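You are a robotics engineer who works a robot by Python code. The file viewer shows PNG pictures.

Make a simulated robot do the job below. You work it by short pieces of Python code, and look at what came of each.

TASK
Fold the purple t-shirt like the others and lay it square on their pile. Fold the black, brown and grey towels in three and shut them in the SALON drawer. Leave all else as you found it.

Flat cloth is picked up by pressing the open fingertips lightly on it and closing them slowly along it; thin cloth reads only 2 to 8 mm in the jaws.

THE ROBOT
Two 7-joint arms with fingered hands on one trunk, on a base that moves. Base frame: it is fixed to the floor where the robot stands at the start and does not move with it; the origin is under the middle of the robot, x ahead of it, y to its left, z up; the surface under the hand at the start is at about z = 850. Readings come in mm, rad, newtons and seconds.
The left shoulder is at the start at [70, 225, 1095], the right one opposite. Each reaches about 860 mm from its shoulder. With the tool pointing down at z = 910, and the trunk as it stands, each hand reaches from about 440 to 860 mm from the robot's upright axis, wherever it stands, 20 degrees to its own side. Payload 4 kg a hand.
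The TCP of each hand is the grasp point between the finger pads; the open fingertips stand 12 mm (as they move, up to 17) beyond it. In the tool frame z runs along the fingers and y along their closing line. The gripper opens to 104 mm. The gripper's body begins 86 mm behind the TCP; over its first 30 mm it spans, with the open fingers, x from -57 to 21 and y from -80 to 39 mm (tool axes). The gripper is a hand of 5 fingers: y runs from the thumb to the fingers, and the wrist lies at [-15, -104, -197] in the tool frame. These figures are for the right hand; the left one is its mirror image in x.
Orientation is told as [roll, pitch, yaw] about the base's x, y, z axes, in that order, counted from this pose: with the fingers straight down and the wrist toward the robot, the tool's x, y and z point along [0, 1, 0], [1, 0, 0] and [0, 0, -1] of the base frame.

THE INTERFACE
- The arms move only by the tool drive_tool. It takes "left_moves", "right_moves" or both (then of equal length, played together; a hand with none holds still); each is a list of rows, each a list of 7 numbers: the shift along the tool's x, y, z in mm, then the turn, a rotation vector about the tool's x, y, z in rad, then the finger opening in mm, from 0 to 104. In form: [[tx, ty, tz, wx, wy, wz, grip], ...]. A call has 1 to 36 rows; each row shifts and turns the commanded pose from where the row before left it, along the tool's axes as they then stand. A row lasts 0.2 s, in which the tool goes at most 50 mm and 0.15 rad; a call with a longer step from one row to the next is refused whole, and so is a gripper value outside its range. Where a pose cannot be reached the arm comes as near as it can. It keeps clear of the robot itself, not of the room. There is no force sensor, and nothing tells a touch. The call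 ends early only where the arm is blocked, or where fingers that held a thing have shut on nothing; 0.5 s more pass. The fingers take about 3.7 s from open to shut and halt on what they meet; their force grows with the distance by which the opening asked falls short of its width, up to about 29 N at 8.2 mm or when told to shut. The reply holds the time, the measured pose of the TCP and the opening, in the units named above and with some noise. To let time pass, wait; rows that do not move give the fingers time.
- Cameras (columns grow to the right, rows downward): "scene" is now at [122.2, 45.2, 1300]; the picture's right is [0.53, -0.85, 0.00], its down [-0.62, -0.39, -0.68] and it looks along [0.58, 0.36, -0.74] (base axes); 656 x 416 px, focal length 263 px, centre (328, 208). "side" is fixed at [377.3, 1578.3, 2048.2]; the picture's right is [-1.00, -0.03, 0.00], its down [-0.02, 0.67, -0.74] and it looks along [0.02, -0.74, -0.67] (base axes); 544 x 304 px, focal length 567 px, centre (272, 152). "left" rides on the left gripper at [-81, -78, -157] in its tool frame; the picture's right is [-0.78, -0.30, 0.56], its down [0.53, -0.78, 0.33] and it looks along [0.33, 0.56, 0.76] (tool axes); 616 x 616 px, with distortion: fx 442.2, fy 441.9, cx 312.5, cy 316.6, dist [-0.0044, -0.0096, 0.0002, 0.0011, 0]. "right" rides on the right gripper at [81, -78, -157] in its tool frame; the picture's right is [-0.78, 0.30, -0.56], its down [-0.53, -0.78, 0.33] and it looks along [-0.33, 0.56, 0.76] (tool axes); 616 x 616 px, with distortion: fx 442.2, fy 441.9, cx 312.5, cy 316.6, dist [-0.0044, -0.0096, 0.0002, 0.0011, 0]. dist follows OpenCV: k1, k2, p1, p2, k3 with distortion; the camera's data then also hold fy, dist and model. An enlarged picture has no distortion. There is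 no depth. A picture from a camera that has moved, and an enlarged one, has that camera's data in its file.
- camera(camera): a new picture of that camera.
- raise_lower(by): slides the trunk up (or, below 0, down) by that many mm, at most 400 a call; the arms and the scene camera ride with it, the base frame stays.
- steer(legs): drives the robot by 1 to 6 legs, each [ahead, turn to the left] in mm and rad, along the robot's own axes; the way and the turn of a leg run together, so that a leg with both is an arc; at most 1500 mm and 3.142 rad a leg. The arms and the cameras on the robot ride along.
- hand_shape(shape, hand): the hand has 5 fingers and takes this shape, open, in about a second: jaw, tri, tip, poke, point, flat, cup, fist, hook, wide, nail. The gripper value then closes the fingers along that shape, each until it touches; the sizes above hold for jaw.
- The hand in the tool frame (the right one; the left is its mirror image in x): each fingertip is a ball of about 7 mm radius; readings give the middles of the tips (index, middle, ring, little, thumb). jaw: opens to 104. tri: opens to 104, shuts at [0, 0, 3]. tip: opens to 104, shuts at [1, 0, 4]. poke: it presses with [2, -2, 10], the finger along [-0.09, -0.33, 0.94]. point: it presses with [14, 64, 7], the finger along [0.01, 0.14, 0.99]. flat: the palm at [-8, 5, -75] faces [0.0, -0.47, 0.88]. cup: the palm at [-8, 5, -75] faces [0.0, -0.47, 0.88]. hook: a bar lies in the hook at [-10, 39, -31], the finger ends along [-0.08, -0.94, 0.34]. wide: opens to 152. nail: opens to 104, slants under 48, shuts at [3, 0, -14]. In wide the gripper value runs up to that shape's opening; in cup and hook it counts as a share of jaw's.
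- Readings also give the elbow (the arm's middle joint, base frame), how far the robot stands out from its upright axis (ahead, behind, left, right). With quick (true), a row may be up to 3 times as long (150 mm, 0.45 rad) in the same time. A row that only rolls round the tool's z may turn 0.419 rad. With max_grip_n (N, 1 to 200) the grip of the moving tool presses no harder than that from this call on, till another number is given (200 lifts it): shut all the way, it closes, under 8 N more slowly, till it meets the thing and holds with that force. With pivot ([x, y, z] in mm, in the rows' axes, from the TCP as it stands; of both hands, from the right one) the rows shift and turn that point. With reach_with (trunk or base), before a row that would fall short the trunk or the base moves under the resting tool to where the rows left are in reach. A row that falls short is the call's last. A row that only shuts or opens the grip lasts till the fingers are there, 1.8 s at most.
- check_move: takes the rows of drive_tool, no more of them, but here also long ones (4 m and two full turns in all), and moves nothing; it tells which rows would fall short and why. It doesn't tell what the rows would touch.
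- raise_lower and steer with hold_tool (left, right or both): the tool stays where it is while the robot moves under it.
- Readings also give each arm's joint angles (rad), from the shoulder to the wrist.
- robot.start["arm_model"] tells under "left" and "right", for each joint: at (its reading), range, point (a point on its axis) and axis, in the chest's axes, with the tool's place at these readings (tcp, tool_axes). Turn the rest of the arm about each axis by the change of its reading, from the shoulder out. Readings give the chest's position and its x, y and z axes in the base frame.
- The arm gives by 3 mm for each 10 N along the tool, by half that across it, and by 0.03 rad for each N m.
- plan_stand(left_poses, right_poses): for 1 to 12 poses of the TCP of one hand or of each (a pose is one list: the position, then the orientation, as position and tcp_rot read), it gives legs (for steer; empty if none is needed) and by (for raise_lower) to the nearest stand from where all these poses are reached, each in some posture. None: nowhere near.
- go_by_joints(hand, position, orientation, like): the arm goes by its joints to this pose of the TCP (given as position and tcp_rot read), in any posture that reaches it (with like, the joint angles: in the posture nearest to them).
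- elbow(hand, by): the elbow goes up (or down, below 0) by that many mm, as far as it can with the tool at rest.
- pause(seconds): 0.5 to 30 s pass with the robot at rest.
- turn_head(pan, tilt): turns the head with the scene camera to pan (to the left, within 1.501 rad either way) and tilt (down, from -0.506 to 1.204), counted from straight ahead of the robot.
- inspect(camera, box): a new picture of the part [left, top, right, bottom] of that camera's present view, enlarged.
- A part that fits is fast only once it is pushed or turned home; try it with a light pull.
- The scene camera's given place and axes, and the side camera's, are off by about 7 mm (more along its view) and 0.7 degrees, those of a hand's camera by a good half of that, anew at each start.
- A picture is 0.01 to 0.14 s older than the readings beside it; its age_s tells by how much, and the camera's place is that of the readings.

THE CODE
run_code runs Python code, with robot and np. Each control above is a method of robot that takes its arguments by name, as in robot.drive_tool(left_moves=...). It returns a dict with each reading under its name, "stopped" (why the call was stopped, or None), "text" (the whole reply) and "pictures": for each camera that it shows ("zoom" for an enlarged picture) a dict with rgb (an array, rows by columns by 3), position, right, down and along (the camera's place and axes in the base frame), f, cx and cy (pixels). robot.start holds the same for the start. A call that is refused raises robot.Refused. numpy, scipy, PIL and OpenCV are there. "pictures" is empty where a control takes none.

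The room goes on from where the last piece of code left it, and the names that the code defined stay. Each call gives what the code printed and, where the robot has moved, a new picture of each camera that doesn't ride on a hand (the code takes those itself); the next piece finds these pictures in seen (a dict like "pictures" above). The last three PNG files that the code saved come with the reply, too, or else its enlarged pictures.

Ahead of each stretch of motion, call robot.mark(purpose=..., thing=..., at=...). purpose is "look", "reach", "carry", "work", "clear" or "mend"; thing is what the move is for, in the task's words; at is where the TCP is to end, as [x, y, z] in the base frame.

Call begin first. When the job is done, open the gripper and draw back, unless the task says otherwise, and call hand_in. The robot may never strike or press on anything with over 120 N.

Request:
begin()

```text
The code runs in /workdir/runs/start0.
clock: 0.0
left_position: [333.1, 420.4, 1063.6]
left_tcp_rot: [-0.005, -0.002, 0.005]
left_finger_gap: 103.6
left_shape: jaw
left_fingertips: [[-6.0, 58.7, 2.6], [11.3, 58.9, 3.0], [28.6, 60.6, 0.0], [42.7, 56.5, -18.6], [-0.1, -58.7, 2.2]]
left_joint angles: [-0.794, 1.328, 1.597, 2.257, 1.644, -1.707, 0.454]
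left_elbow: [27.0, 550.0, 1054.0]
right_position: [508.5, 24.3, 1110.7]
right_tcp_rot: [0.002, 0.0, 0.0]
right_finger_gap: 103.6
right_shape: jaw
right_fingertips: [[5.9, 57.6, 3.0], [-10.4, 58.6, 4.2], [-27.4, 59.1, 0.0], [-42.7, 57.1, -18.5], [0.3, -59.4, 2.0]]
right_joint angles: [1.92, 0.241, -1.309, 1.669, -1.845, 1.778, -1.778]
right_elbow: [374.0, -285.0, 1212.0]
trunk travel left (down, up): [-590.0, 350.0]
robot x, y, heading: [0.3, 1.9, 0.001]
stands out: [580.0, 270.0, 620.0, 350.0]
chest position: [0.1, 0.2, 1095.3]
chest axes: [[1.0, 0.0, -0.0001], [0.0, 1.0, -0.0002], [0.0001, 0.0002, 1.0]]
head pan, tilt: [0.559, 0.826]
at 0 s; pictures: scene, side
```

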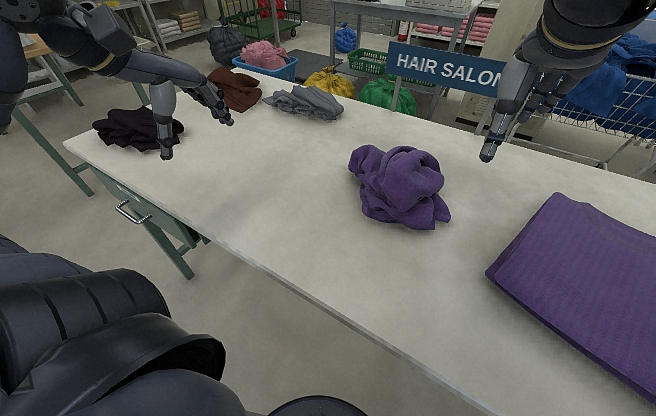

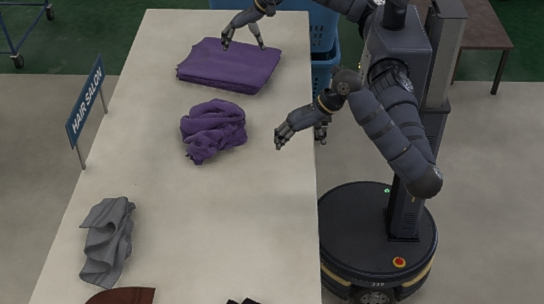

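```python
import json
print(robot.start.keys())
for k,v in robot.start.items():
    if k not in ('pictures','text'): print(k, v)
for k,v in robot.start['pictures'].items():
    print(k,{a:(b if a!='rgb' else b.shape) for a,b in v.items()})
print([m for m in dir(robot) if not m.startswith('_')])
r=robot.inspect(camera='side',box=[160,20,300,110])
r=robot.inspect(camera='side',box=[160,85,280,175])
r=robot.inspect(camera='scene',box=[456,170,656,416])
```

```text
dict_keys(['stopped', 'text', 'clock', 'left_position', 'left_tcp_rot', 'left_finger_gap', 'left_shape', 'left_fingertips', 'left_joint angles', 'left_elbow', 'right_position', 'right_tcp_rot', 'right_finger_gap', 'right_shape', 'right_fingertips', 'right_joint angles', 'right_elbow', 'trunk travel left (down, up)', 'robot x, y, heading', 'stands out', 'chest position', 'chest axes', 'head pan, tilt', 'pictures', 'arm_model'])
stopped None
clock 0.0
left_position [333.1, 420.4, 1063.6]
left_tcp_rot [-0.005, -0.002, 0.005]
left_finger_gap 103.6
left_shape jaw
left_fingertips [[-6.0, 58.7, 2.6], [11.3, 58.9, 3.0], [28.6, 60.6, 0.0], [42.7, 56.5, -18.6], [-0.1, -58.7, 2.2]]
left_joint angles [-0.794, 1.328, 1.597, 2.257, 1.644, -1.707, 0.454]
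left_elbow [27.0, 550.0, 1054.0]
right_position [508.5, 24.3, 1110.7]
right_tcp_rot [0.002, 0.0, 0.0]
right_finger_gap 103.6
right_shape jaw
right_fingertips [[5.9, 57.6, 3.0], [-10.4, 58.6, 4.2], [-27.4, 59.1, 0.0], [-42.7, 57.1, -18.5], [0.3, -59.4, 2.0]]
right_joint angles [1.92, 0.241, -1.309, 1.669, -1.845, 1.778, -1.778]
right_elbow [374.0, -285.0, 1212.0]
trunk travel left (down, up) [-590.0, 350.0]
robot x, y, heading [0.3, 1.9, 0.001]
stands out [580.0, 270.0, 620.0, 350.0]
chest position [0.1, 0.2, 1095.3]
chest axes [[1.0, 0.0, -0.0001], [0.0, 1.0, -0.0002], [0.0001, 0.0002, 1.0]]
head pan, tilt [0.559, 0.826]
arm_model {'left': {'at': [-0.7936, 1.3275, 1.59698, 2.25601, 1.64358, -1.70746, 0.45413], 'range': [[-1.15192, 2.96706], [-0.40143, 2.56563], [-2.56563, 2.56563], [0.03491, 2.51327], [-2.86234, 2.86234], [-2.00713, 2.00713], [-3.00197, 3.00197]], 'point': [[69.9, 154.8, 0.1], [69.9, 224.8, 0.1], [52.9, 320.9, -16.6], [26.7, 549.9, -41.6], [95.0, 525.5, 29.0], [227.8, 435.3, 165.6], [261.0, 435.3, 121.7]], 'axis': [[0.0, -1.0, -0.0002], [0.7014, 0.0001, -0.7128], [0.1717, -0.9706, 0.1687], [0.7192, 0.0064, -0.6947], [-0.6299, 0.4279, -0.6482], [-0.3447, -0.9019, -0.2604], [-0.6036, 0.0005, 0.7973]], 'slides': [False, False, False, False, False, False, False], 'tcp': [332.8, 420.0, -31.3], 'tool_axes': [[-0.0056, 1.0, -0.0048], [1.0, 0.0056, 0.0023], [0.0023, -0.0048, -1.0]]}, 'right': {'at': [1.92021, 0.24068, -1.309, 1.66906, -1.84499, 1.77849, -1.77901], 'range': [[-1.15192, 2.96706], [-0.40143, 2.56563], [-2.56563, 2.56563], [0.03491, 2.51327], [-2.86234, 2.86234], [-2.00713, 2.00713], [-3.00197, 3.00197]], 'point': [[69.9, -155.2, 0.0], [69.9, -225.2, 0.0], [160.2, -248.8, 33.0], [373.5, -285.1, 116.2], [395.7, -193.1, 152.1], [403.6, 8.6, 212.8], [436.7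, 8.7, 168.9]], 'axis': [[0.0, -1.0, -0.0002], [0.3425, 0.0002, -0.9395], [0.9124, -0.2384, 0.3326], [-0.3888, -0.2515, 0.8863], [0.0375, 0.9569, 0.288], [-0.7809, 0.208, -0.5891], [0.6024, 0.0011, -0.7982]], 'slides': [False, False, False, False, False, False, False], 'tcp': [508.2, 23.9, 15.6], 'tool_axes': [[0.0003, 1.0, 0.0016], [1.0, -0.0003, 0.0008], [0.0008, 0.0016, -1.0]]}}
scene {'position': array([ 122.2,   45.2, 1300. ]), 'right': array([ 5.294e-01, -8.484e-01,  1.000e-04]), 'down': array([-0.6236, -0.3892, -0.678 ]), 'along': array([ 0.5753,  0.3589, -0.7351]), 'f': 263.1, 'cx': 328.0, 'cy': 208.0, 'age_s': 0.043, 'rgb': (416, 656, 3)}
right {'position': array([ 430.3,  104.7, 1267.9]), 'right': array([ 0.2954, -0.7757,  0.5577]), 'down': array([-0.7757, -0.5354, -0.3339]), 'along': array([ 0.5576, -0.3339, -0.76  ]), 'f': 442.2, 'cx': 312.5, 'cy': 316.6, 'fy': 441.9, 'dist': array([-0.0044, -0.0096,  0.0002,  0.0011,  0.    ]), 'model': 'radial', 'age_s': 0.03, 'rgb': (616, 616, 3)}
left {'position': array([ 254.9,  339.7, 1221.2]), 'right': array([-0.2888, -0.7818, -0.5525]), 'down': array([-0.7792,  0.5273, -0.3388]), 'along': array([ 0.5563,  0.3327, -0.7615]), 'f': 442.2, 'cx': 312.5, 'cy': 316.6, 'fy': 441.9, 'dist': array([-0.0044, -0.0096,  0.0002,  0.0011,  0.    ]), 'model': 'radial', 'age_s': 0.048, 'rgb': (616, 616, 3)}
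side {'position': array([ 377.3, 1578.3, 2048.2]), 'right': array([-0.9996, -0.0268,  0.    ]), 'down': array([-0.0179,  0.6668, -0.745 ]), 'along': array([ 0.0199, -0.7447, -0.6671]), 'f': 567.3, 'cx': 272.0, 'cy': 152.0, 'age_s': 0.09, 'rgb': (304, 544, 3)}
['Refused', 'start']
at 0 s; pictures: 002_zoom.png, 003_zoom.png, 004_zoom.png
```

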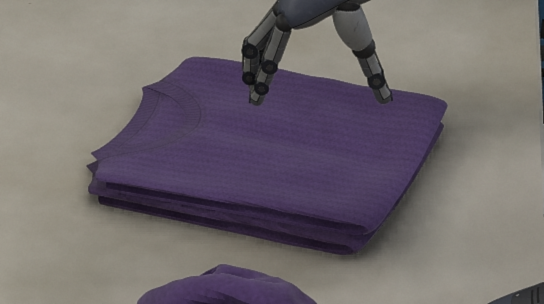

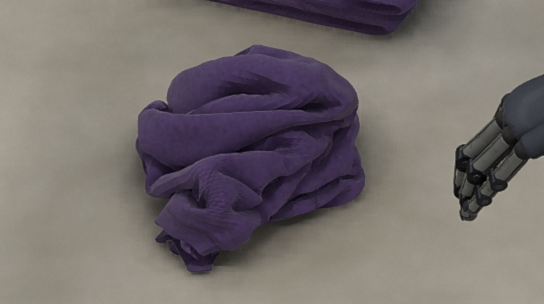

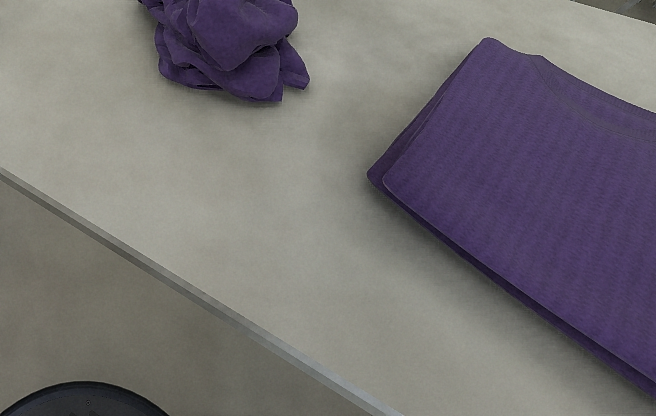

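```python
import cv2, time
from PIL import Image
from scipy.spatial.transform import Rotation as Rot
np.set_printoptions(precision=1, suppress=True, linewidth=160)
def ray(p,u,v):
    x=(u-p['cx'])/p['f']; y=(v-p['cy'])/p.get('fy',p['f'])
    if 'dist' in p and p['dist'] is not None and np.any(p['dist']):
        K=np.array([[p['f'],0,p['cx']],[0,p.get('fy',p['f']),p['cy']],[0,0,1.]])
        x,y=cv2.undistortPoints(np.array([[[u,v]]],float),K,np.array(p['dist'],float))[0,0]
    d=np.array(p['along'])+x*np.array(p['right'])+y*np.array(p['down'])
    return np.array(p['position'],float), d/np.linalg.norm(d)
def onz(p,u,v,z=850.):
    o,d=ray(p,u,v); return o+d*(z-o[2])/d[2]
def proj(p,P):
    P=np.asarray(P,float); d=P-np.array(p['position'])
    zc=d@np.array(p['along']); x=d@np.array(p['right'])/zc; y=d@np.array(p['down'])/zc
    if 'dist' in p and p['dist'] is not None and np.any(p['dist']):
        k1,k2,p1,p2,k3=p['dist']; r2=np.minimum(x*x+y*y,3.0)
        s=1+k1*r2+k2*r2*r2+k3*r2**3
        x,y=x*s+2*p1*x*y+p2*(r2+2*x*x), y*s+p1*(r2+2*y*y)+2*p2*x*y
    return np.stack([p['cx']+p['f']*x, p['cy']+p.get('fy',p['f'])*y],-1), zc
def tri(*obs):
    A=np.zeros((3,3)); b=np.zeros(3); rs=[]
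    for p,u,v in obs:
        o,d=ray(p,u,v); M=np.eye(3)-np.outer(d,d); A+=M; b+=M@o; rs.append((o,M))
    X=np.linalg.solve(A,b); return X,[round(float(np.linalg.norm(M@(X-o))),1) for o,M in rs]
def save(img,name,scale=1,gamma=1.0):
    a=img['rgb'] if isinstance(img,dict) else img
    if gamma!=1: a=(255*(a/255.)**gamma).astype(np.uint8)
    if scale!=1: a=cv2.resize(a,None,fx=scale,fy=scale,interpolation=cv2.INTER_CUBIC)
    Image.fromarray(a).save(name)
def cam(c):
    return robot.camera(camera=c)['pictures'][c]
def zoom(c,box):
    return robot.inspect(camera=c,box=[int(b) for b in box])['pictures']['zoom']
L0=cam('left'); R0=cam('right'); S0=cam('scene'); D0=cam('side')
save(L0,'l.png'); save(R0,'r.png'); save(D0,'d.png',2)
for uv in [(147,10),(308,11),(321,300),(40,300)]: print('side',uv,onz(D0,*uv))
for uv in [(63,142),(240,255),(470,410),(232,67),(650,180)]: print('scene',uv,onz(S0,*uv))
for n,uv in dict(shirt=(400,190),grey=(305,105),brown=(232,92),black=(140,130),pile1=(487,273),pile2=(556,193)).items(): print(n,onz(S0,*uv,865))
```

```text
side (147, 10) [ 987.2 -679.6  850. ]
side (308, 11) [ 280.1 -689.5  850. ]
side (321, 300) [278.4 781.2 850. ]
side (40, 300) [967.1 799.7 850. ]
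scene (63, 142) [ 280.3 1089.2  850. ]
scene (240, 255) [272.9 346.4 850. ]
scene (470, 410) [259.2 -97.4 850. ]
scene (232, 67) [ 989.2 1106.8  850. ]
scene (650, 180) [ 997.7 -388.   850. ]
shirt [604.  142.1 865. ]
grey [838.3 587.4 865. ]
brown [777.5 882.9 865. ]
black [433.2 925.1 865. ]
pile1 [479.4 -75.3 865. ]
pile2 [ 790.4 -176.   865. ]
at 0 s; pictures: l.png, r.png, d.png
```

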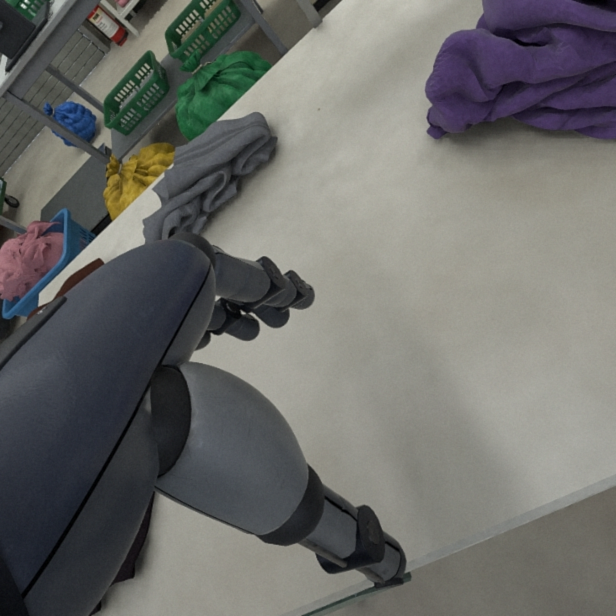

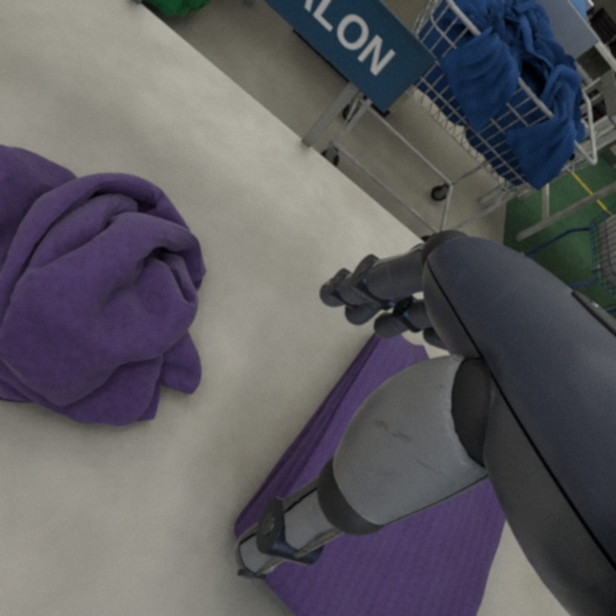

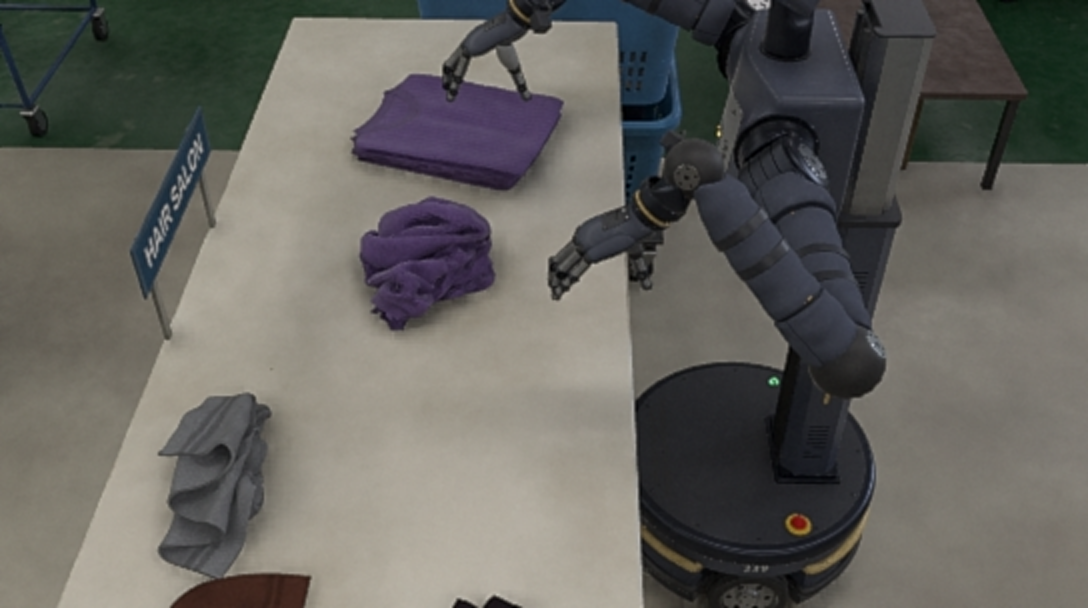

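```python
z1=zoom('scene',[70,150,230,260]); z2=zoom('scene',[80,50,360,170]); z3=zoom('scene',[325,135,475,240])
```

```text
at 0 s; pictures: 009_zoom.png, 010_zoom.png, 011_zoom.png
```

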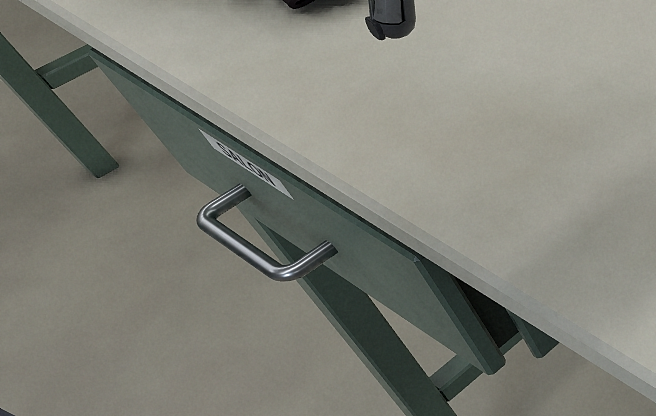

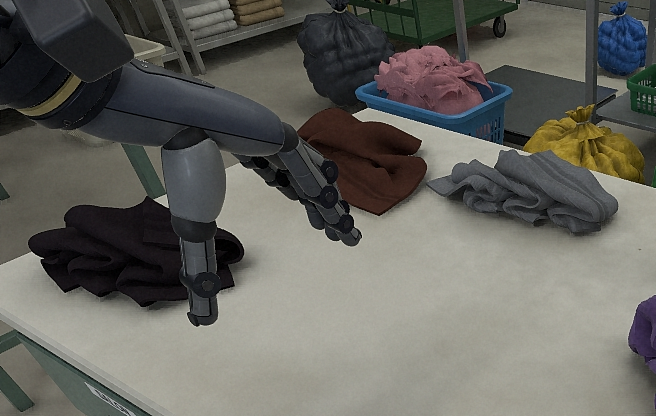

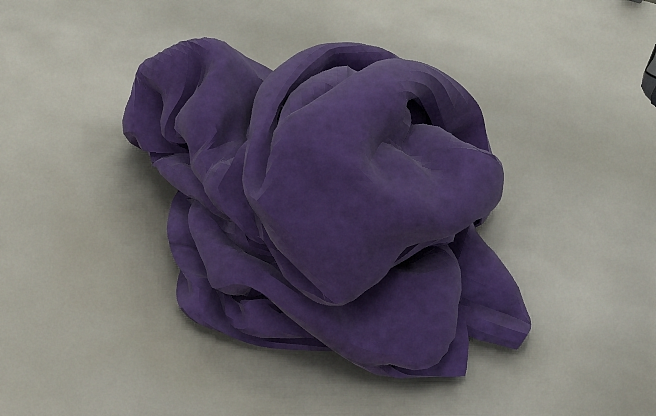

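```python
z4=zoom('side',[170,45,235,95]); z5=zoom('side',[225,45,290,100]); z6=zoom('right',[210,310,510,610])
```

```text
at 0 s; pictures: 012_zoom.png, 013_zoom.png, 014_zoom.png
```

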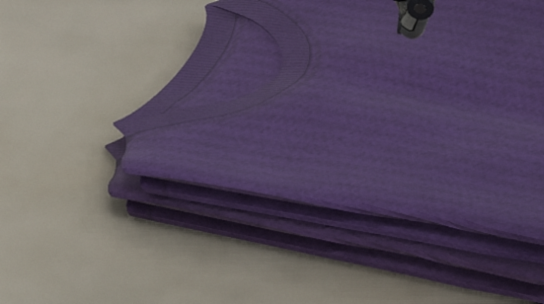

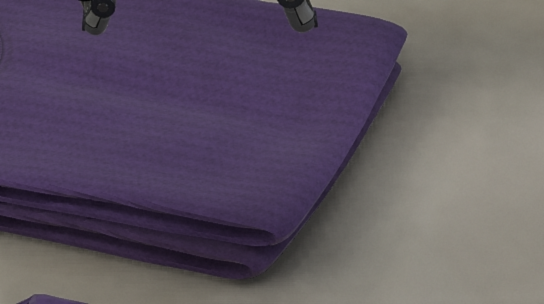

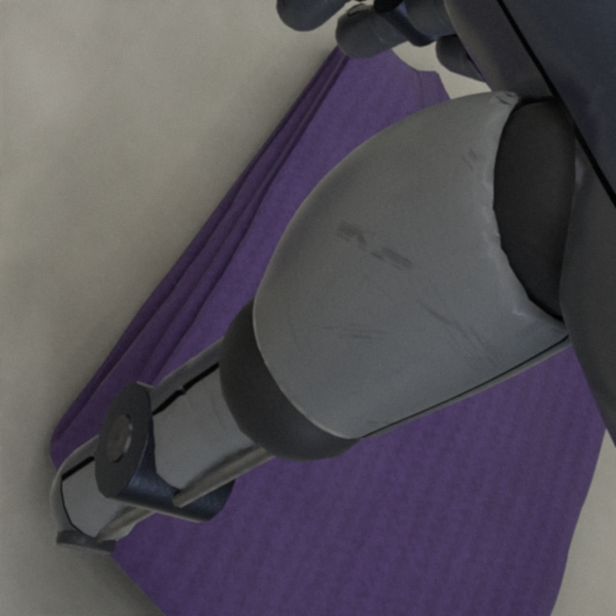

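```python
def ortho(p,x0,x1,y0,y1,z=850.,s=1.0,grid=100,gamma=1.0,marks=None):
    # image: up = +x, left = +y ; s px per mm
    xs=x1-np.arange(int((x1-x0)*s))/s; ys=y1-np.arange(int((y1-y0)*s))/s
    X,Y=np.meshgrid(xs,ys,indexing='ij'); P=np.stack([X,Y,np.full_like(X,z)],-1)
    uv,zc=proj(p,P); uv[zc<=1]=-10
    im=cv2.remap(p['rgb'],uv[...,0].astype(np.float32),uv[...,1].astype(np.float32),cv2.INTER_CUBIC)
    if gamma!=1: im=(255*(im/255.)**gamma).astype(np.uint8)
    im=np.ascontiguousarray(im)
    if grid:
        ov=im.copy()
        for x in np.arange(np.ceil(x0/grid)*grid,x1,grid):
            r=int((x1-x)*s); cv2.line(ov,(0,r),(im.shape[1],r),(255,255,0),1)
        for y in np.arange(np.ceil(y0/grid)*grid,y1,grid):
            c=int((y1-y)*s); cv2.line(ov,(c,0),(c,im.shape[0]),(255,255,0),1)
        im=cv2.addWeighted(ov,0.3,im,0.7,0)
        for x in np.arange(np.ceil(x0/grid)*grid,x1,grid):
            cv2.putText(im,str(int(x)),(2,int((x1-x)*s)-2),0,0.4,(255,0,0),1)
        for y in np.arange(np.ceil(y0/grid)*grid,y1,grid):
            cv2.putText(im,str(int(y)),(int((y1-y)*s)+2,12),0,0.4,(255,0,0),1)
    for m in (marks or []):
        cv2.circle(im,(int((y1-m[1])*s),int((x1-m[0])*s)),4,(0,255,0),1)
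    return im
zp=zoom('side',[160,20,300,110])
save(ortho(zp,330,880,-500,0,z=885,s=1.6,grid=50,gamma=0.7),'a.png')
save(ortho(S0,330,880,-500,0,z=885,s=1.6,grid=50,gamma=0.7),'b.png')
save(ortho(S0,200,1050,-500,1150,z=855,s=0.8,gamma=0.7),'c.png')
```

```text
at 0 s; pictures: a.png, b.png, c.png
```

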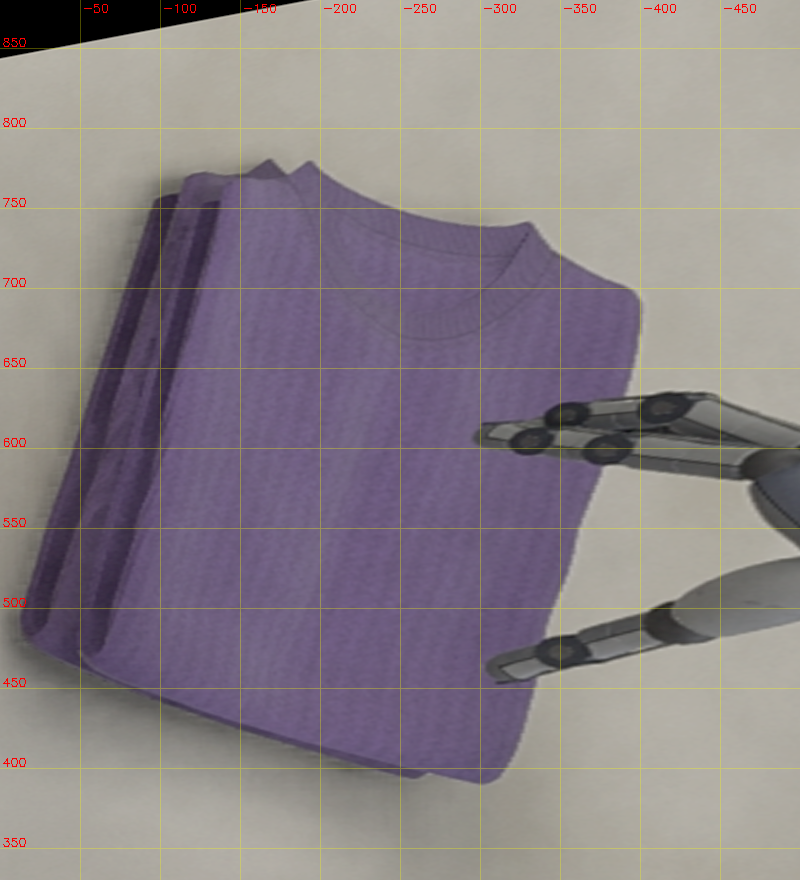

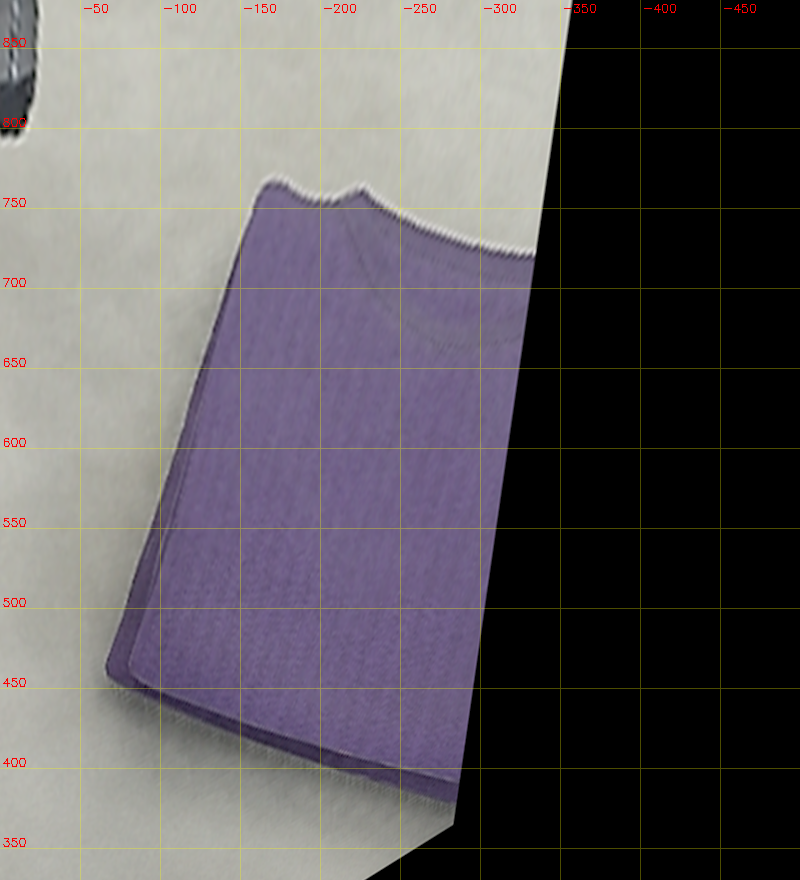

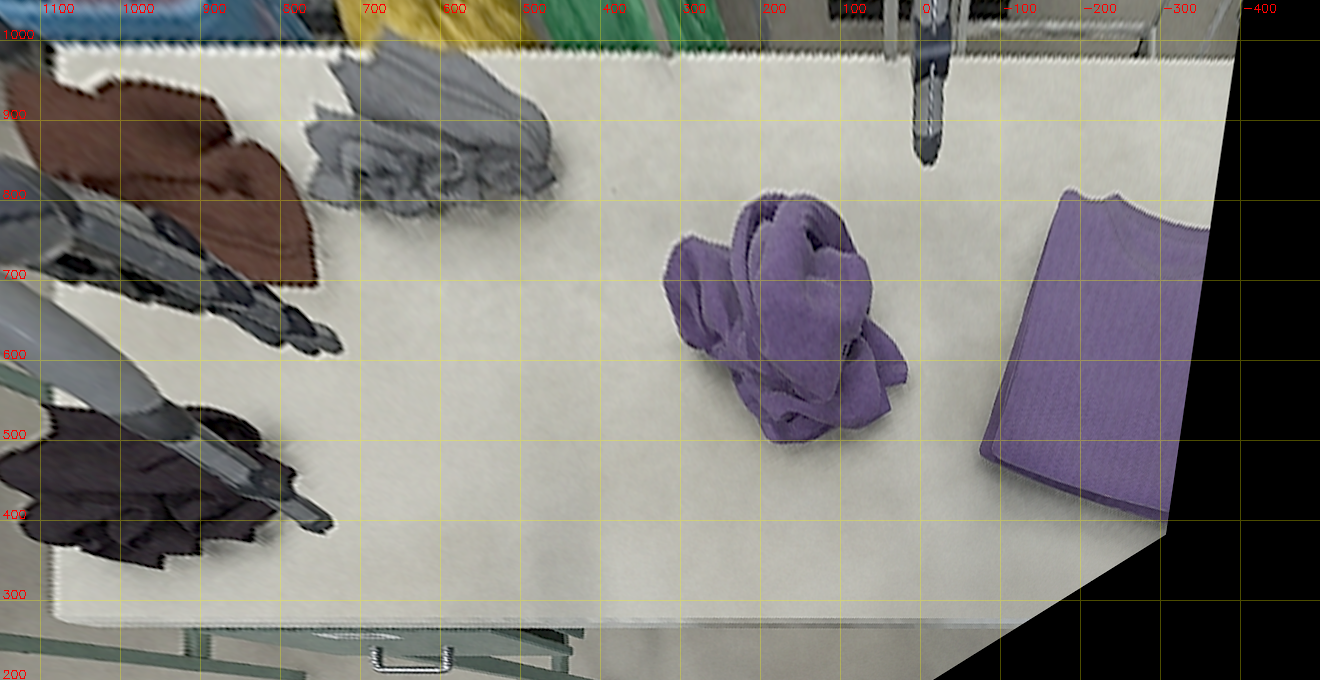

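```python
za=zoom('left',[410,0,616,170]); zb=zoom('right',[0,140,300,440]); zc=zoom('side',[176,122,236,168])
save(za,'a.png',1.6,0.6); save(zb,'b.png',1.6,0.6); save(zc,'c.png',2,0.6)
```

```text
at 0 s; pictures: a.png, b.png, c.png
```

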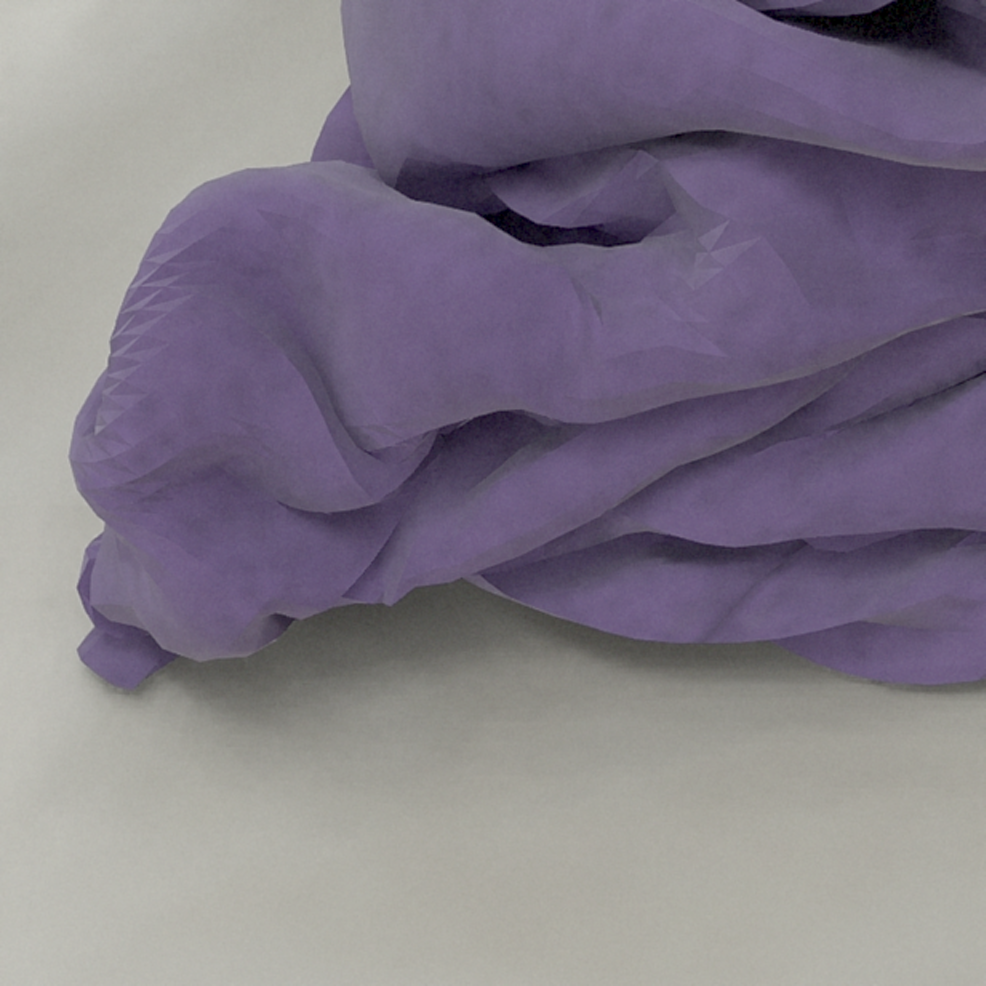

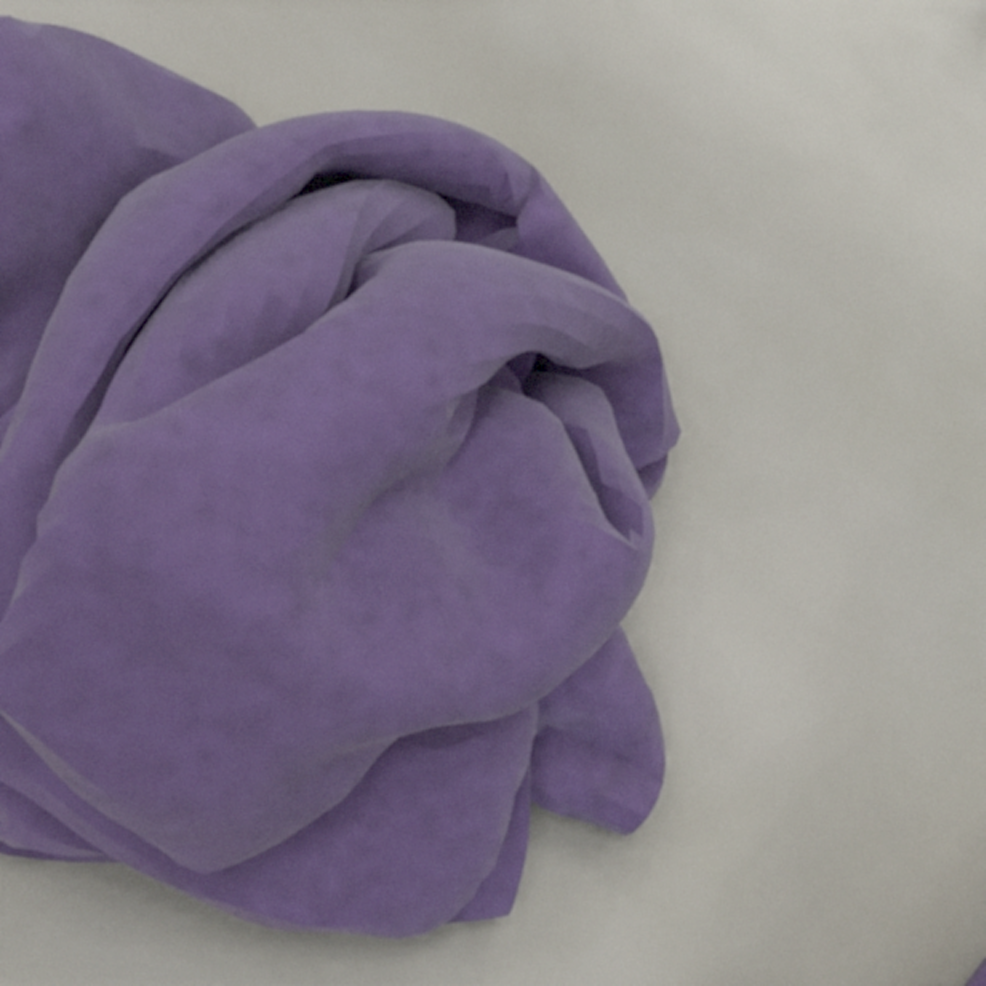

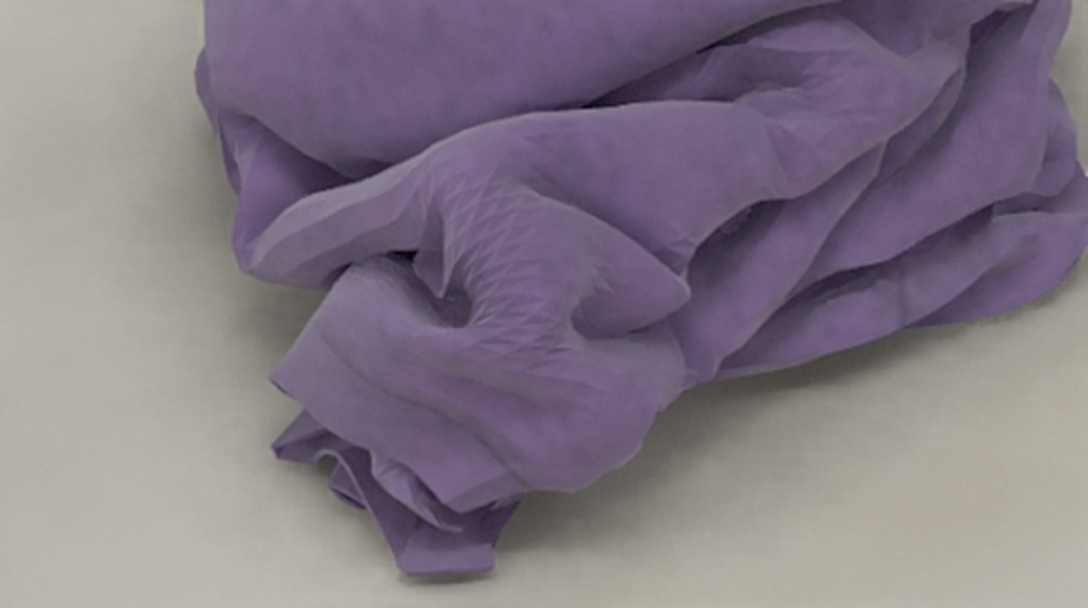

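```python
lib = r'''
R0m=np.array([[0,1,0],[1,0,0],[0,0,-1.]]).T
def rpy2R(r): return Rot.from_euler('xyz',r).as_matrix()@R0m
def R2rpy(R): return Rot.from_matrix(R@R0m.T).as_euler('xyz')
def ori(yaw=0,pitch=0,roll=0):
    # degrees; pitch>0: fingers lean forward (away from the wrist side), then yaw about z
    return rpy2R(np.radians([roll,-pitch,yaw]))
AM=robot.start['arm_model']
def fk(h,q,full=False):
    m=AM[h]; R=np.eye(3); t=np.zeros(3); pts=[]; axs=[]
    for i in range(7):
        a=np.array(m['axis'][i]); a=a/np.linalg.norm(a); p=np.array(m['point'][i])
        pts.append(R@p+t); axs.append(R@a)
        Ri=Rot.from_rotvec(a*(q[i]-m['at'][i])).as_matrix()
        t=R@(p-Ri@p)+t; R=R@Ri
    P=R@np.array(m['tcp'])+t; T=R@np.array(m['tool_axes']).T
    return (P,T,np.array(pts),np.array(axs)) if full else (P,T)
def ik(h,P,T,q0,it=60,mid=0.02):
    rg=np.array(AM[h]['range']); q=np.array(q0,float); c=rg.mean(1); w=(rg[:,1]-rg[:,0])/2
    for k in range(it):
        p,t,pts,axs=fk(h,q,True)
        e=np.r_[(P-p)/300,Rot.from_matrix(T@t.T).as_rotvec()]
        if np.linalg.norm(e)<2e-3: break
        J=np.vstack([np.cross(axs,p-pts).T/300,axs.T])
        free=np.ones(7)
        for _ in range(3):
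            Jf=J*free; dq=Jf.T@np.linalg.solve(Jf@Jf.T+2e-3*np.eye(6),e)
            N=np.diag(free)-np.linalg.pinv(Jf)@Jf; dq=dq-N@(mid*5*((q-c)/w)**3)
            bad=((q+dq>rg[:,1]-0.03)&(dq>0))|((q+dq<rg[:,0]+0.03)&(dq<0))
            if not (bad&(free>0)).any(): break
            free[bad]=0
        q=np.clip(q+dq*min(1,0.4/max(1e-9,abs(dq).max())),rg[:,0]+0.02,rg[:,1]-0.02)
    p,t=fk(h,q); return q,np.linalg.norm(P-p),np.linalg.norm(Rot.from_matrix(T@t.T).as_rotvec())
ST={}; CMD={}
def upd(r,sync=()):
    for k,v in r.items():
        if k not in('pictures','text'): ST[k]=v
    for h in('left','right'):
        P=np.array(ST[h+'_position'],float); R=rpy2R(ST[h+'_tcp_rot'])
        if h not in CMD: CMD[h]=[P,R,104.]
        elif h in sync or np.linalg.norm(P-CMD[h][0])>12: CMD[h][0]=P; CMD[h][1]=R
    return r
def show(r=None):
    if r is not None and r.get('stopped'): print('STOPPED:',r['stopped'])
    for h in('left','right'):
        print(h,np.array(ST[h+'_position']),'rpy',np.degrees(ST[h+'_tcp_rot']),'gap',ST[h+'_finger_gap'],'q',ST[h+'_joint angles'],'elbow',ST[h+'_elbow'])
    print('t',ST['clock'],'base',ST['robot x, y, heading'],'chest',ST['chest position'])
def W(p=None,R=None,g=None,v=45.,n=None,w=0.14): return dict(p=p,R=R,g=g,v=v,n=n,w=w)
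def _need(cur,w):
    p=cur[0] if w['p'] is None else np.array(w['p'],float); R=cur[1] if w['R'] is None else w['R']; g=cur[2] if w['g'] is None else w['g']
    a=np.linalg.norm(Rot.from_matrix(cur[1].T@R).as_rotvec())
    n=max(1,int(np.ceil(np.linalg.norm(p-cur[0])/w['v']-1e-6)),int(np.ceil(a/w['w']-1e-6)),w['n'] or 1)
    return [p,R,g],n
def plan(left=None,right=None):
    ws={'left':left,'right':right}; hs=[h for h in ws if ws[h]]
    cur={h:list(CMD[h]) for h in hs}; poses={h:[] for h in hs}
    for i in range(max(len(ws[h]) for h in hs)):
        tg={}; n=1
        for h in hs:
            w=ws[h][i] if i<len(ws[h]) and ws[h][i] is not None else W()
            tg[h],k=_need(cur[h],w); n=max(n,k)
        for h in hs:
            rv=Rot.from_matrix(cur[h][1].T@tg[h][1]).as_rotvec()
            for j in range(1,n+1):
                s=j/n
                poses[h].append([cur[h][0]+(tg[h][0]-cur[h][0])*s,cur[h][1]@Rot.from_rotvec(rv*s).as_matrix(),cur[h][2]+(tg[h][2]-cur[h][2])*s])
            cur[h]=tg[h]
    return poses
def torows(start,ps):
    rows=[]; c=start
    for p in ps:
        rows.append([float(x) for x in np.r_[c[1].T@(p[0]-c[0]),Rot.from_matrix(c[1].T@p[1]).as_rotvec(),p[2]]]); c=p
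    return rows
def chk(left=None,right=None,poses=None):
    poses=poses or plan(left,right); n=len(next(iter(poses.values())))
    idx=list(range(n)) if n<=36 else sorted(set(np.linspace(0,n-1,36).round().astype(int)))
    r=robot.check_move(**{h+'_moves':torows(CMD[h],[poses[h][i] for i in idx]) for h in poses})
    print('check',n,'rows:',r['text'][:900]); return r
def play(poses,quiet=False,**kw):
    n=len(next(iter(poses.values()))); i=0
    while i<n:
        k=min(36,n-i)
        r=robot.drive_tool(**{h+'_moves':torows(CMD[h],poses[h][i:i+k]) for h in poses},**kw)
        for h in poses: CMD[h]=list(poses[h][i+k-1])
        upd(r,sync=list(poses) if r.get('stopped') else ())
        if r.get('stopped'): break
        i+=k
    if not quiet or r.get('stopped'): show(r)
    return r
def go(left=None,right=None,quiet=False,**kw): return play(plan(left,right),quiet,**kw)
def mark(p,t,at): robot.mark(purpose=p,thing=t,at=[float(x) for x in at])
def trunk(by,**kw):
    r=robot.raise_lower(by=float(by),**kw); upd(r,sync=('left','right')); show(r); return r
def steer(legs,**kw):
    r=robot.steer(legs=legs,**kw); upd(r,sync=('left','right')); show(r); return r
def head(pan,tilt):
    r=robot.turn_head(pan=float(pan),tilt=float(tilt)); upd(r); return r
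'''
exec(lib); open('lib.py','w').write(lib)
upd(robot.start); show()
for h in('left','right'): print(fk(h,ST[h+'_joint angles'])[0], fk(h,np.zeros(7),True)[2])
# reach map for the right hand on the table for some trunk heights and orientations
import itertools
seeds=[ST['right_joint angles'],[0.6,0.6,0,1.5,0,0.5,0],[0.3,1.2,-1.2,2.0,-1.,1.,0],[0.5,0.5,-0.5,1.5,1.5,0,0]]
def reach(h,P,R,cz,seeds=seeds):
    for s in seeds:
        q,e,a=ik(h,np.array(P,float)-[0,0,cz],R,s)
        if e<3 and a<0.02: return q
    return None
t=time.time()
for cz in(1095,1250):
  for yaw,pitch in((0,0),(45,0),(90,0),(0,30)):
    print(cz,yaw,pitch)
    for y in(0,-200,-400):
        print('  y',y,[x for x in range(300,1001,100) if reach('right',[x,y,860],ori(yaw,pitch),cz) is not None])
print(time.time()-t)
```

```text
left [ 333.1  420.4 1063.6] rpy [-0.3 -0.1  0.3] gap 103.6 q [-0.794, 1.328, 1.597, 2.257, 1.644, -1.707, 0.454] elbow [27.0, 550.0, 1054.0]
right [ 508.5   24.3 1110.7] rpy [0.1 0.  0. ] gap 103.6 q [1.92, 0.241, -1.309, 1.669, -1.845, 1.778, -1.778] elbow [374.0, -285.0, 1212.0]
t 0.0 base [0.3, 1.9, 0.001] chest [0.1, 0.2, 1095.3]
[332.8 419.6 -31.4] [[  69.9  154.8    0.1]
 [  69.9  224.8    0.1]
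 [  69.9  224.8  -98.9]
 [  89.9  224.9 -329.9]
 [  69.9  225.  -429.1]
 [  69.9  225.  -639.9]
 [  69.9  225.  -694.9]]
[508.3  23.9  15.6] [[  69.9 -155.2    0. ]
 [  69.9 -225.2   -0. ]
 [  70.  -225.2  -99. ]
 [  90.  -225.1 -330. ]
 [  70.  -225.1 -429.2]
 [  70.  -225.1 -640. ]
 [  70.  -225.1 -694.9]]
1095 0 0
  y 0 [400, 500, 600, 700]
  y -200 [500, 600, 700, 800]
  y -400 [400, 500, 600, 700]
1095 45 0
  y 0 [400, 500, 600, 700]
  y -200 [400, 500, 600, 700]
  y -400 [300, 400, 500, 600, 700]
1095 90 0
  y 0 [300, 400, 500, 600]
  y -200 [300, 400, 500, 600]
  y -400 [300, 400, 500, 600]
1095 0 30
  y 0 [500, 600, 700, 800]
  y -200 [500, 600, 700, 800]
  y -400 [400, 500, 600, 700, 800]
1250 0 0
  y 0 [300, 400, 500, 600, 700]
  y -200 [400, 500, 600, 700]
  y -400 [300, 400, 500, 600, 700]
1250 45 0
  y 0 [300, 400, 500, 600, 700]
  y -200 [300, 400, 500, 600, 700]
  y -400 [300, 400, 500, 600]
1250 90 0
  y 0 [300, 400, 500, 600]
  y -200 [300, 400, 500, 600]
  y -400 [300, 400, 500, 600]
1250 0 30
  y 0 [300, 400, 500, 600, 700, 800]
  y -200 [300, 400, 500, 600, 700, 800]
  y -400 [300, 400, 500, 600, 700, 800]
15.447049140930176
at 0 s; pictures: none, as the robot has not moved
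```

```python
print('zigzag',tri((za,140/1.6,320/1.6),(zc,510/2,300/2)))
print('tip',tri((za,130/1.6,688/1.6),(zc,492/2,570/2)))
print('tip2',tri((za,78/1.6,652/1.6),(zc,403/2,572/2)))
print('nose',tri((za,365/1.6,508/1.6),(zc,688/2,292/2)))
print('cornerA',tri((z3,466,377),(zb,510/1.6,914/1.6)))
print('cornerB',tri((z3,517,349),(zb,628/1.6,835/1.6)))
print('top',tri((z3,340,305),(zb,212/1.6,872/1.6)))
print('pile corner',tri((S0,487,273),(R0,236,530)))
print('post',tri((R0,309,146),(D0,106,113)))
print('chest', onz(D0,363,60,1150), onz(D0,388,235,330), onz(D0,417,238,330))
```

```text
zigzag (array([628.6, 265.9, 913.9]), [13.6, 13.6])
tip (array([632. , 293.4, 841.9]), [4.4, 4.4])
tip2 (array([651.9, 296.9, 843.1]), [3.5, 3.5])
nose (array([586.8, 246.4, 888.3]), [3.7, 3.7])
cornerA (array([538.5,  33.9, 853.4]), [1.0, 1.0])
cornerB (array([574.2,  15.1, 852.6]), [1.6, 1.6])
top (array([504.7, 104. , 902.4]), [0.4, 0.4])
pile corner (array([482.2, -76.9, 862.2]), [0.9, 0.9])
post (array([1001.7,   26.4,  834.9]), [7.3, 7.3])
chest [ 151.2  169.  1150. ] [-37.  133.5 330. ] [-147.6  145.5  330. ]
at 0 s; pictures: none, as the robot has not moved
```

```python
mark('reach','purple t-shirt',[632,262,870])
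r=steer([[0,1.45],[270,0],[0,-1.45]])
r=head(0,0.85)
S1=cam('scene'); L1=cam('left'); R1=cam('right'); save(L1,'l.png'); save(R1,'r.png')
print({k:v for k,v in S1.items() if k!='rgb'})
```

```text
left [ 371.1  685.3 1063.2] rpy [-0.3 -0.1 -0.2] gap 103.6 q [-0.791, 1.328, 1.592, 2.257, 1.642, -1.707, 0.454] elbow [66.0, 818.0, 1053.0]
right [ 542.3  287.9 1110.8] rpy [ 0.1  0.  -0.5] gap 103.6 q [1.922, 0.241, -1.309, 1.669, -1.845, 1.778, -1.778] elbow [405.0, -20.0, 1212.0]
t 9.3 base [31.5, 266.4, -0.011] chest [34.1, 268.4, 1095.3]
{'position': array([ 167.6,  267.3, 1298. ]), 'right': array([-0., -1.,  0.]), 'down': array([-0.8,  0. , -0.7]), 'along': array([ 0.7, -0. , -0.8]), 'f': 263.1, 'cx': 328.0, 'cy': 208.0, 'age_s': 0.045}
at 11 s; pictures: scene, side, l.png, r.png
```

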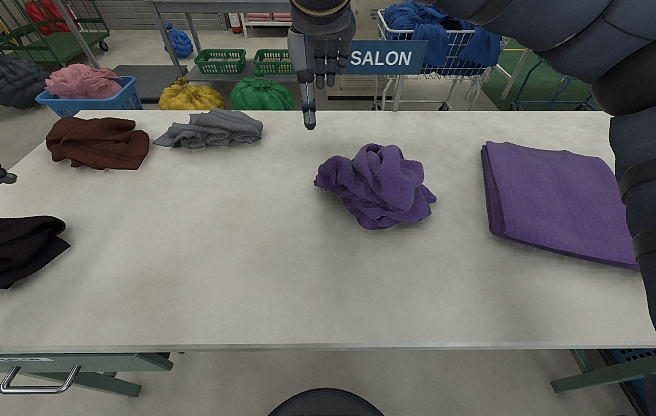

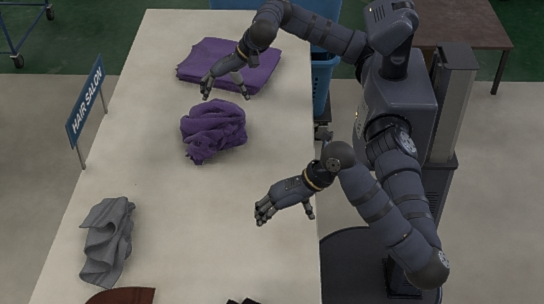

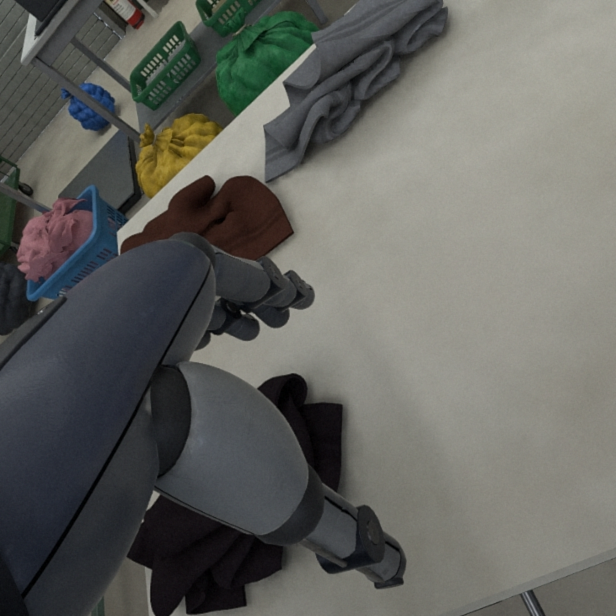

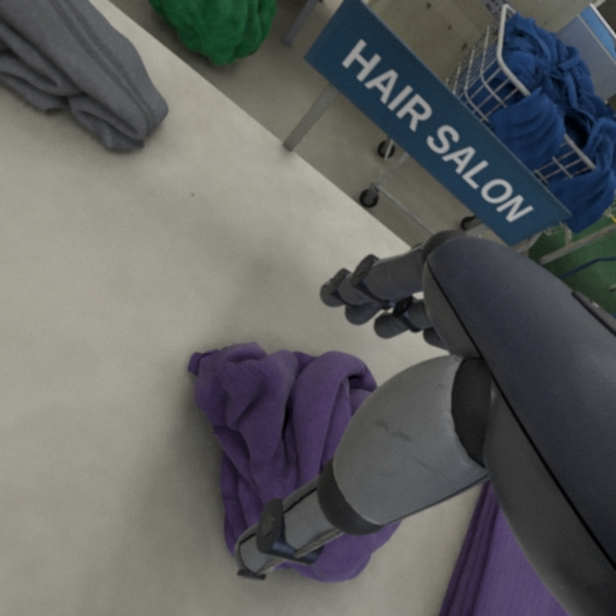

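```python
np.set_printoptions(precision=2, suppress=True, linewidth=160)
ze=zoom('right',[170,320,330,480]); zf=zoom('scene',[300,130,450,240])
save(ze,'a.png',1.5,0.6); save(zf,'b.png',1.5,0.6)
print(tri((R1,192,195),(L0,319,109)))
print(tri((R1,190,372),(L0,436,139),(S1,316,186)))
```

```text
(array([817.63, 381.87, 848.07]), [2.7, 2.7])
(array([625.71, 291.25, 856.63]), [3.4, 2.8, 0.7])
at 11 s; pictures: a.png, b.png
```

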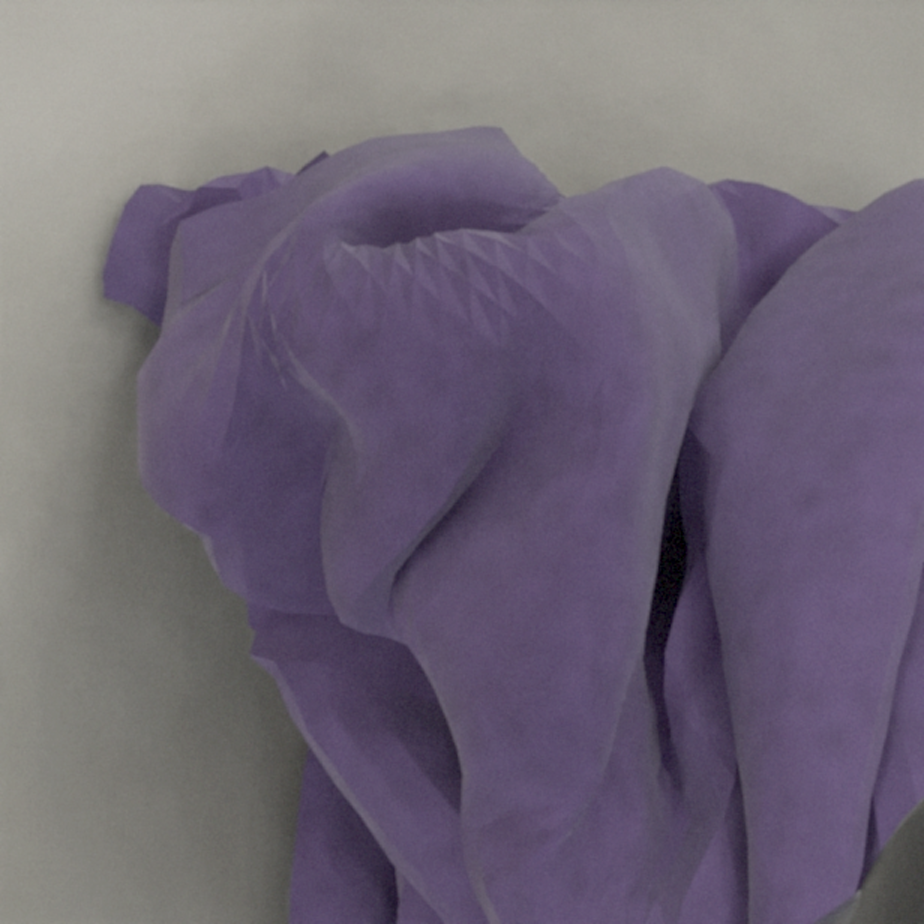

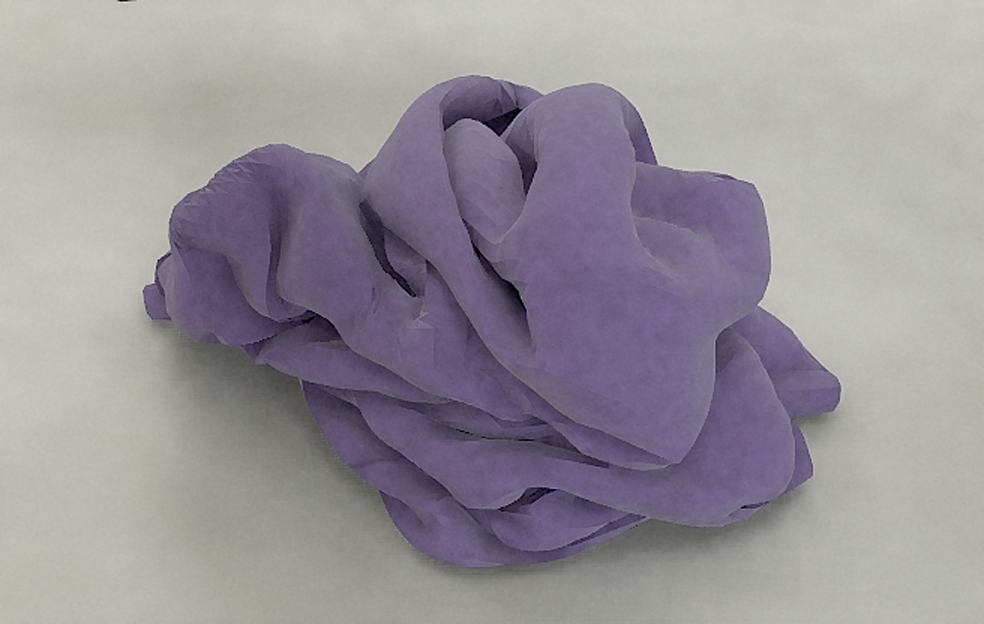

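```python
mark('reach','purple t-shirt',[630,270,868])
ws=[W([625,272,960],ori(0,0)),W([630,270,868],v=25)]
chk(right=ws)
r=go(right=ws)
save(cam('right'),'r0.png')
r=go(right=[W(g=50,n=1),W(g=0,n=1),W(n=2)])
save(cam('right'),'r.png')
```

```text
check 8 rows: every row is in reach
right fingertips at the last pose, as now bent (base frame): [[688.0, 276.0, 865.0], [689.0, 259.0, 864.0], [689.0, 242.0, 868.0], [687.0, 227.0, 887.0], [571.0, 270.0, 866.0]]
left [ 370.8  685.6 1063.1] rpy [-0.29 -0.11 -0.23] gap 103.6 q [-0.791, 1.328, 1.592, 2.257, 1.642, -1.707, 0.454] elbow [66.0, 818.0, 1053.0]
right [630.  270.4 869.7] rpy [0.   0.11 0.  ] gap 103.8 q [1.536, 0.297, -1.613, 1.599, -2.236, 1.367, -1.765] elbow [423.0, -37.0, 1084.0]
t 13.3 base [31.5, 266.4, -0.011] chest [34.0, 268.5, 1095.3]
left [ 370.7  685.6 1063.2] rpy [-0.29 -0.11 -0.23] gap 103.6 q [-0.791, 1.326, 1.592, 2.257, 1.642, -1.707, 0.454] elbow [66.0, 818.0, 1053.0]
right [630.1 269.4 868.4] rpy [-0.11  0.11  0.11] gap 10.5 q [1.534, 0.298, -1.614, 1.599, -2.238, 1.363, -1.765] elbow [422.0, -38.0, 1083.0]
t 16.2 base [31.5, 266.4, -0.011] chest [33.9, 268.5, 1095.3]
at 16 s; pictures: scene, side, r0.png, r.png
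```

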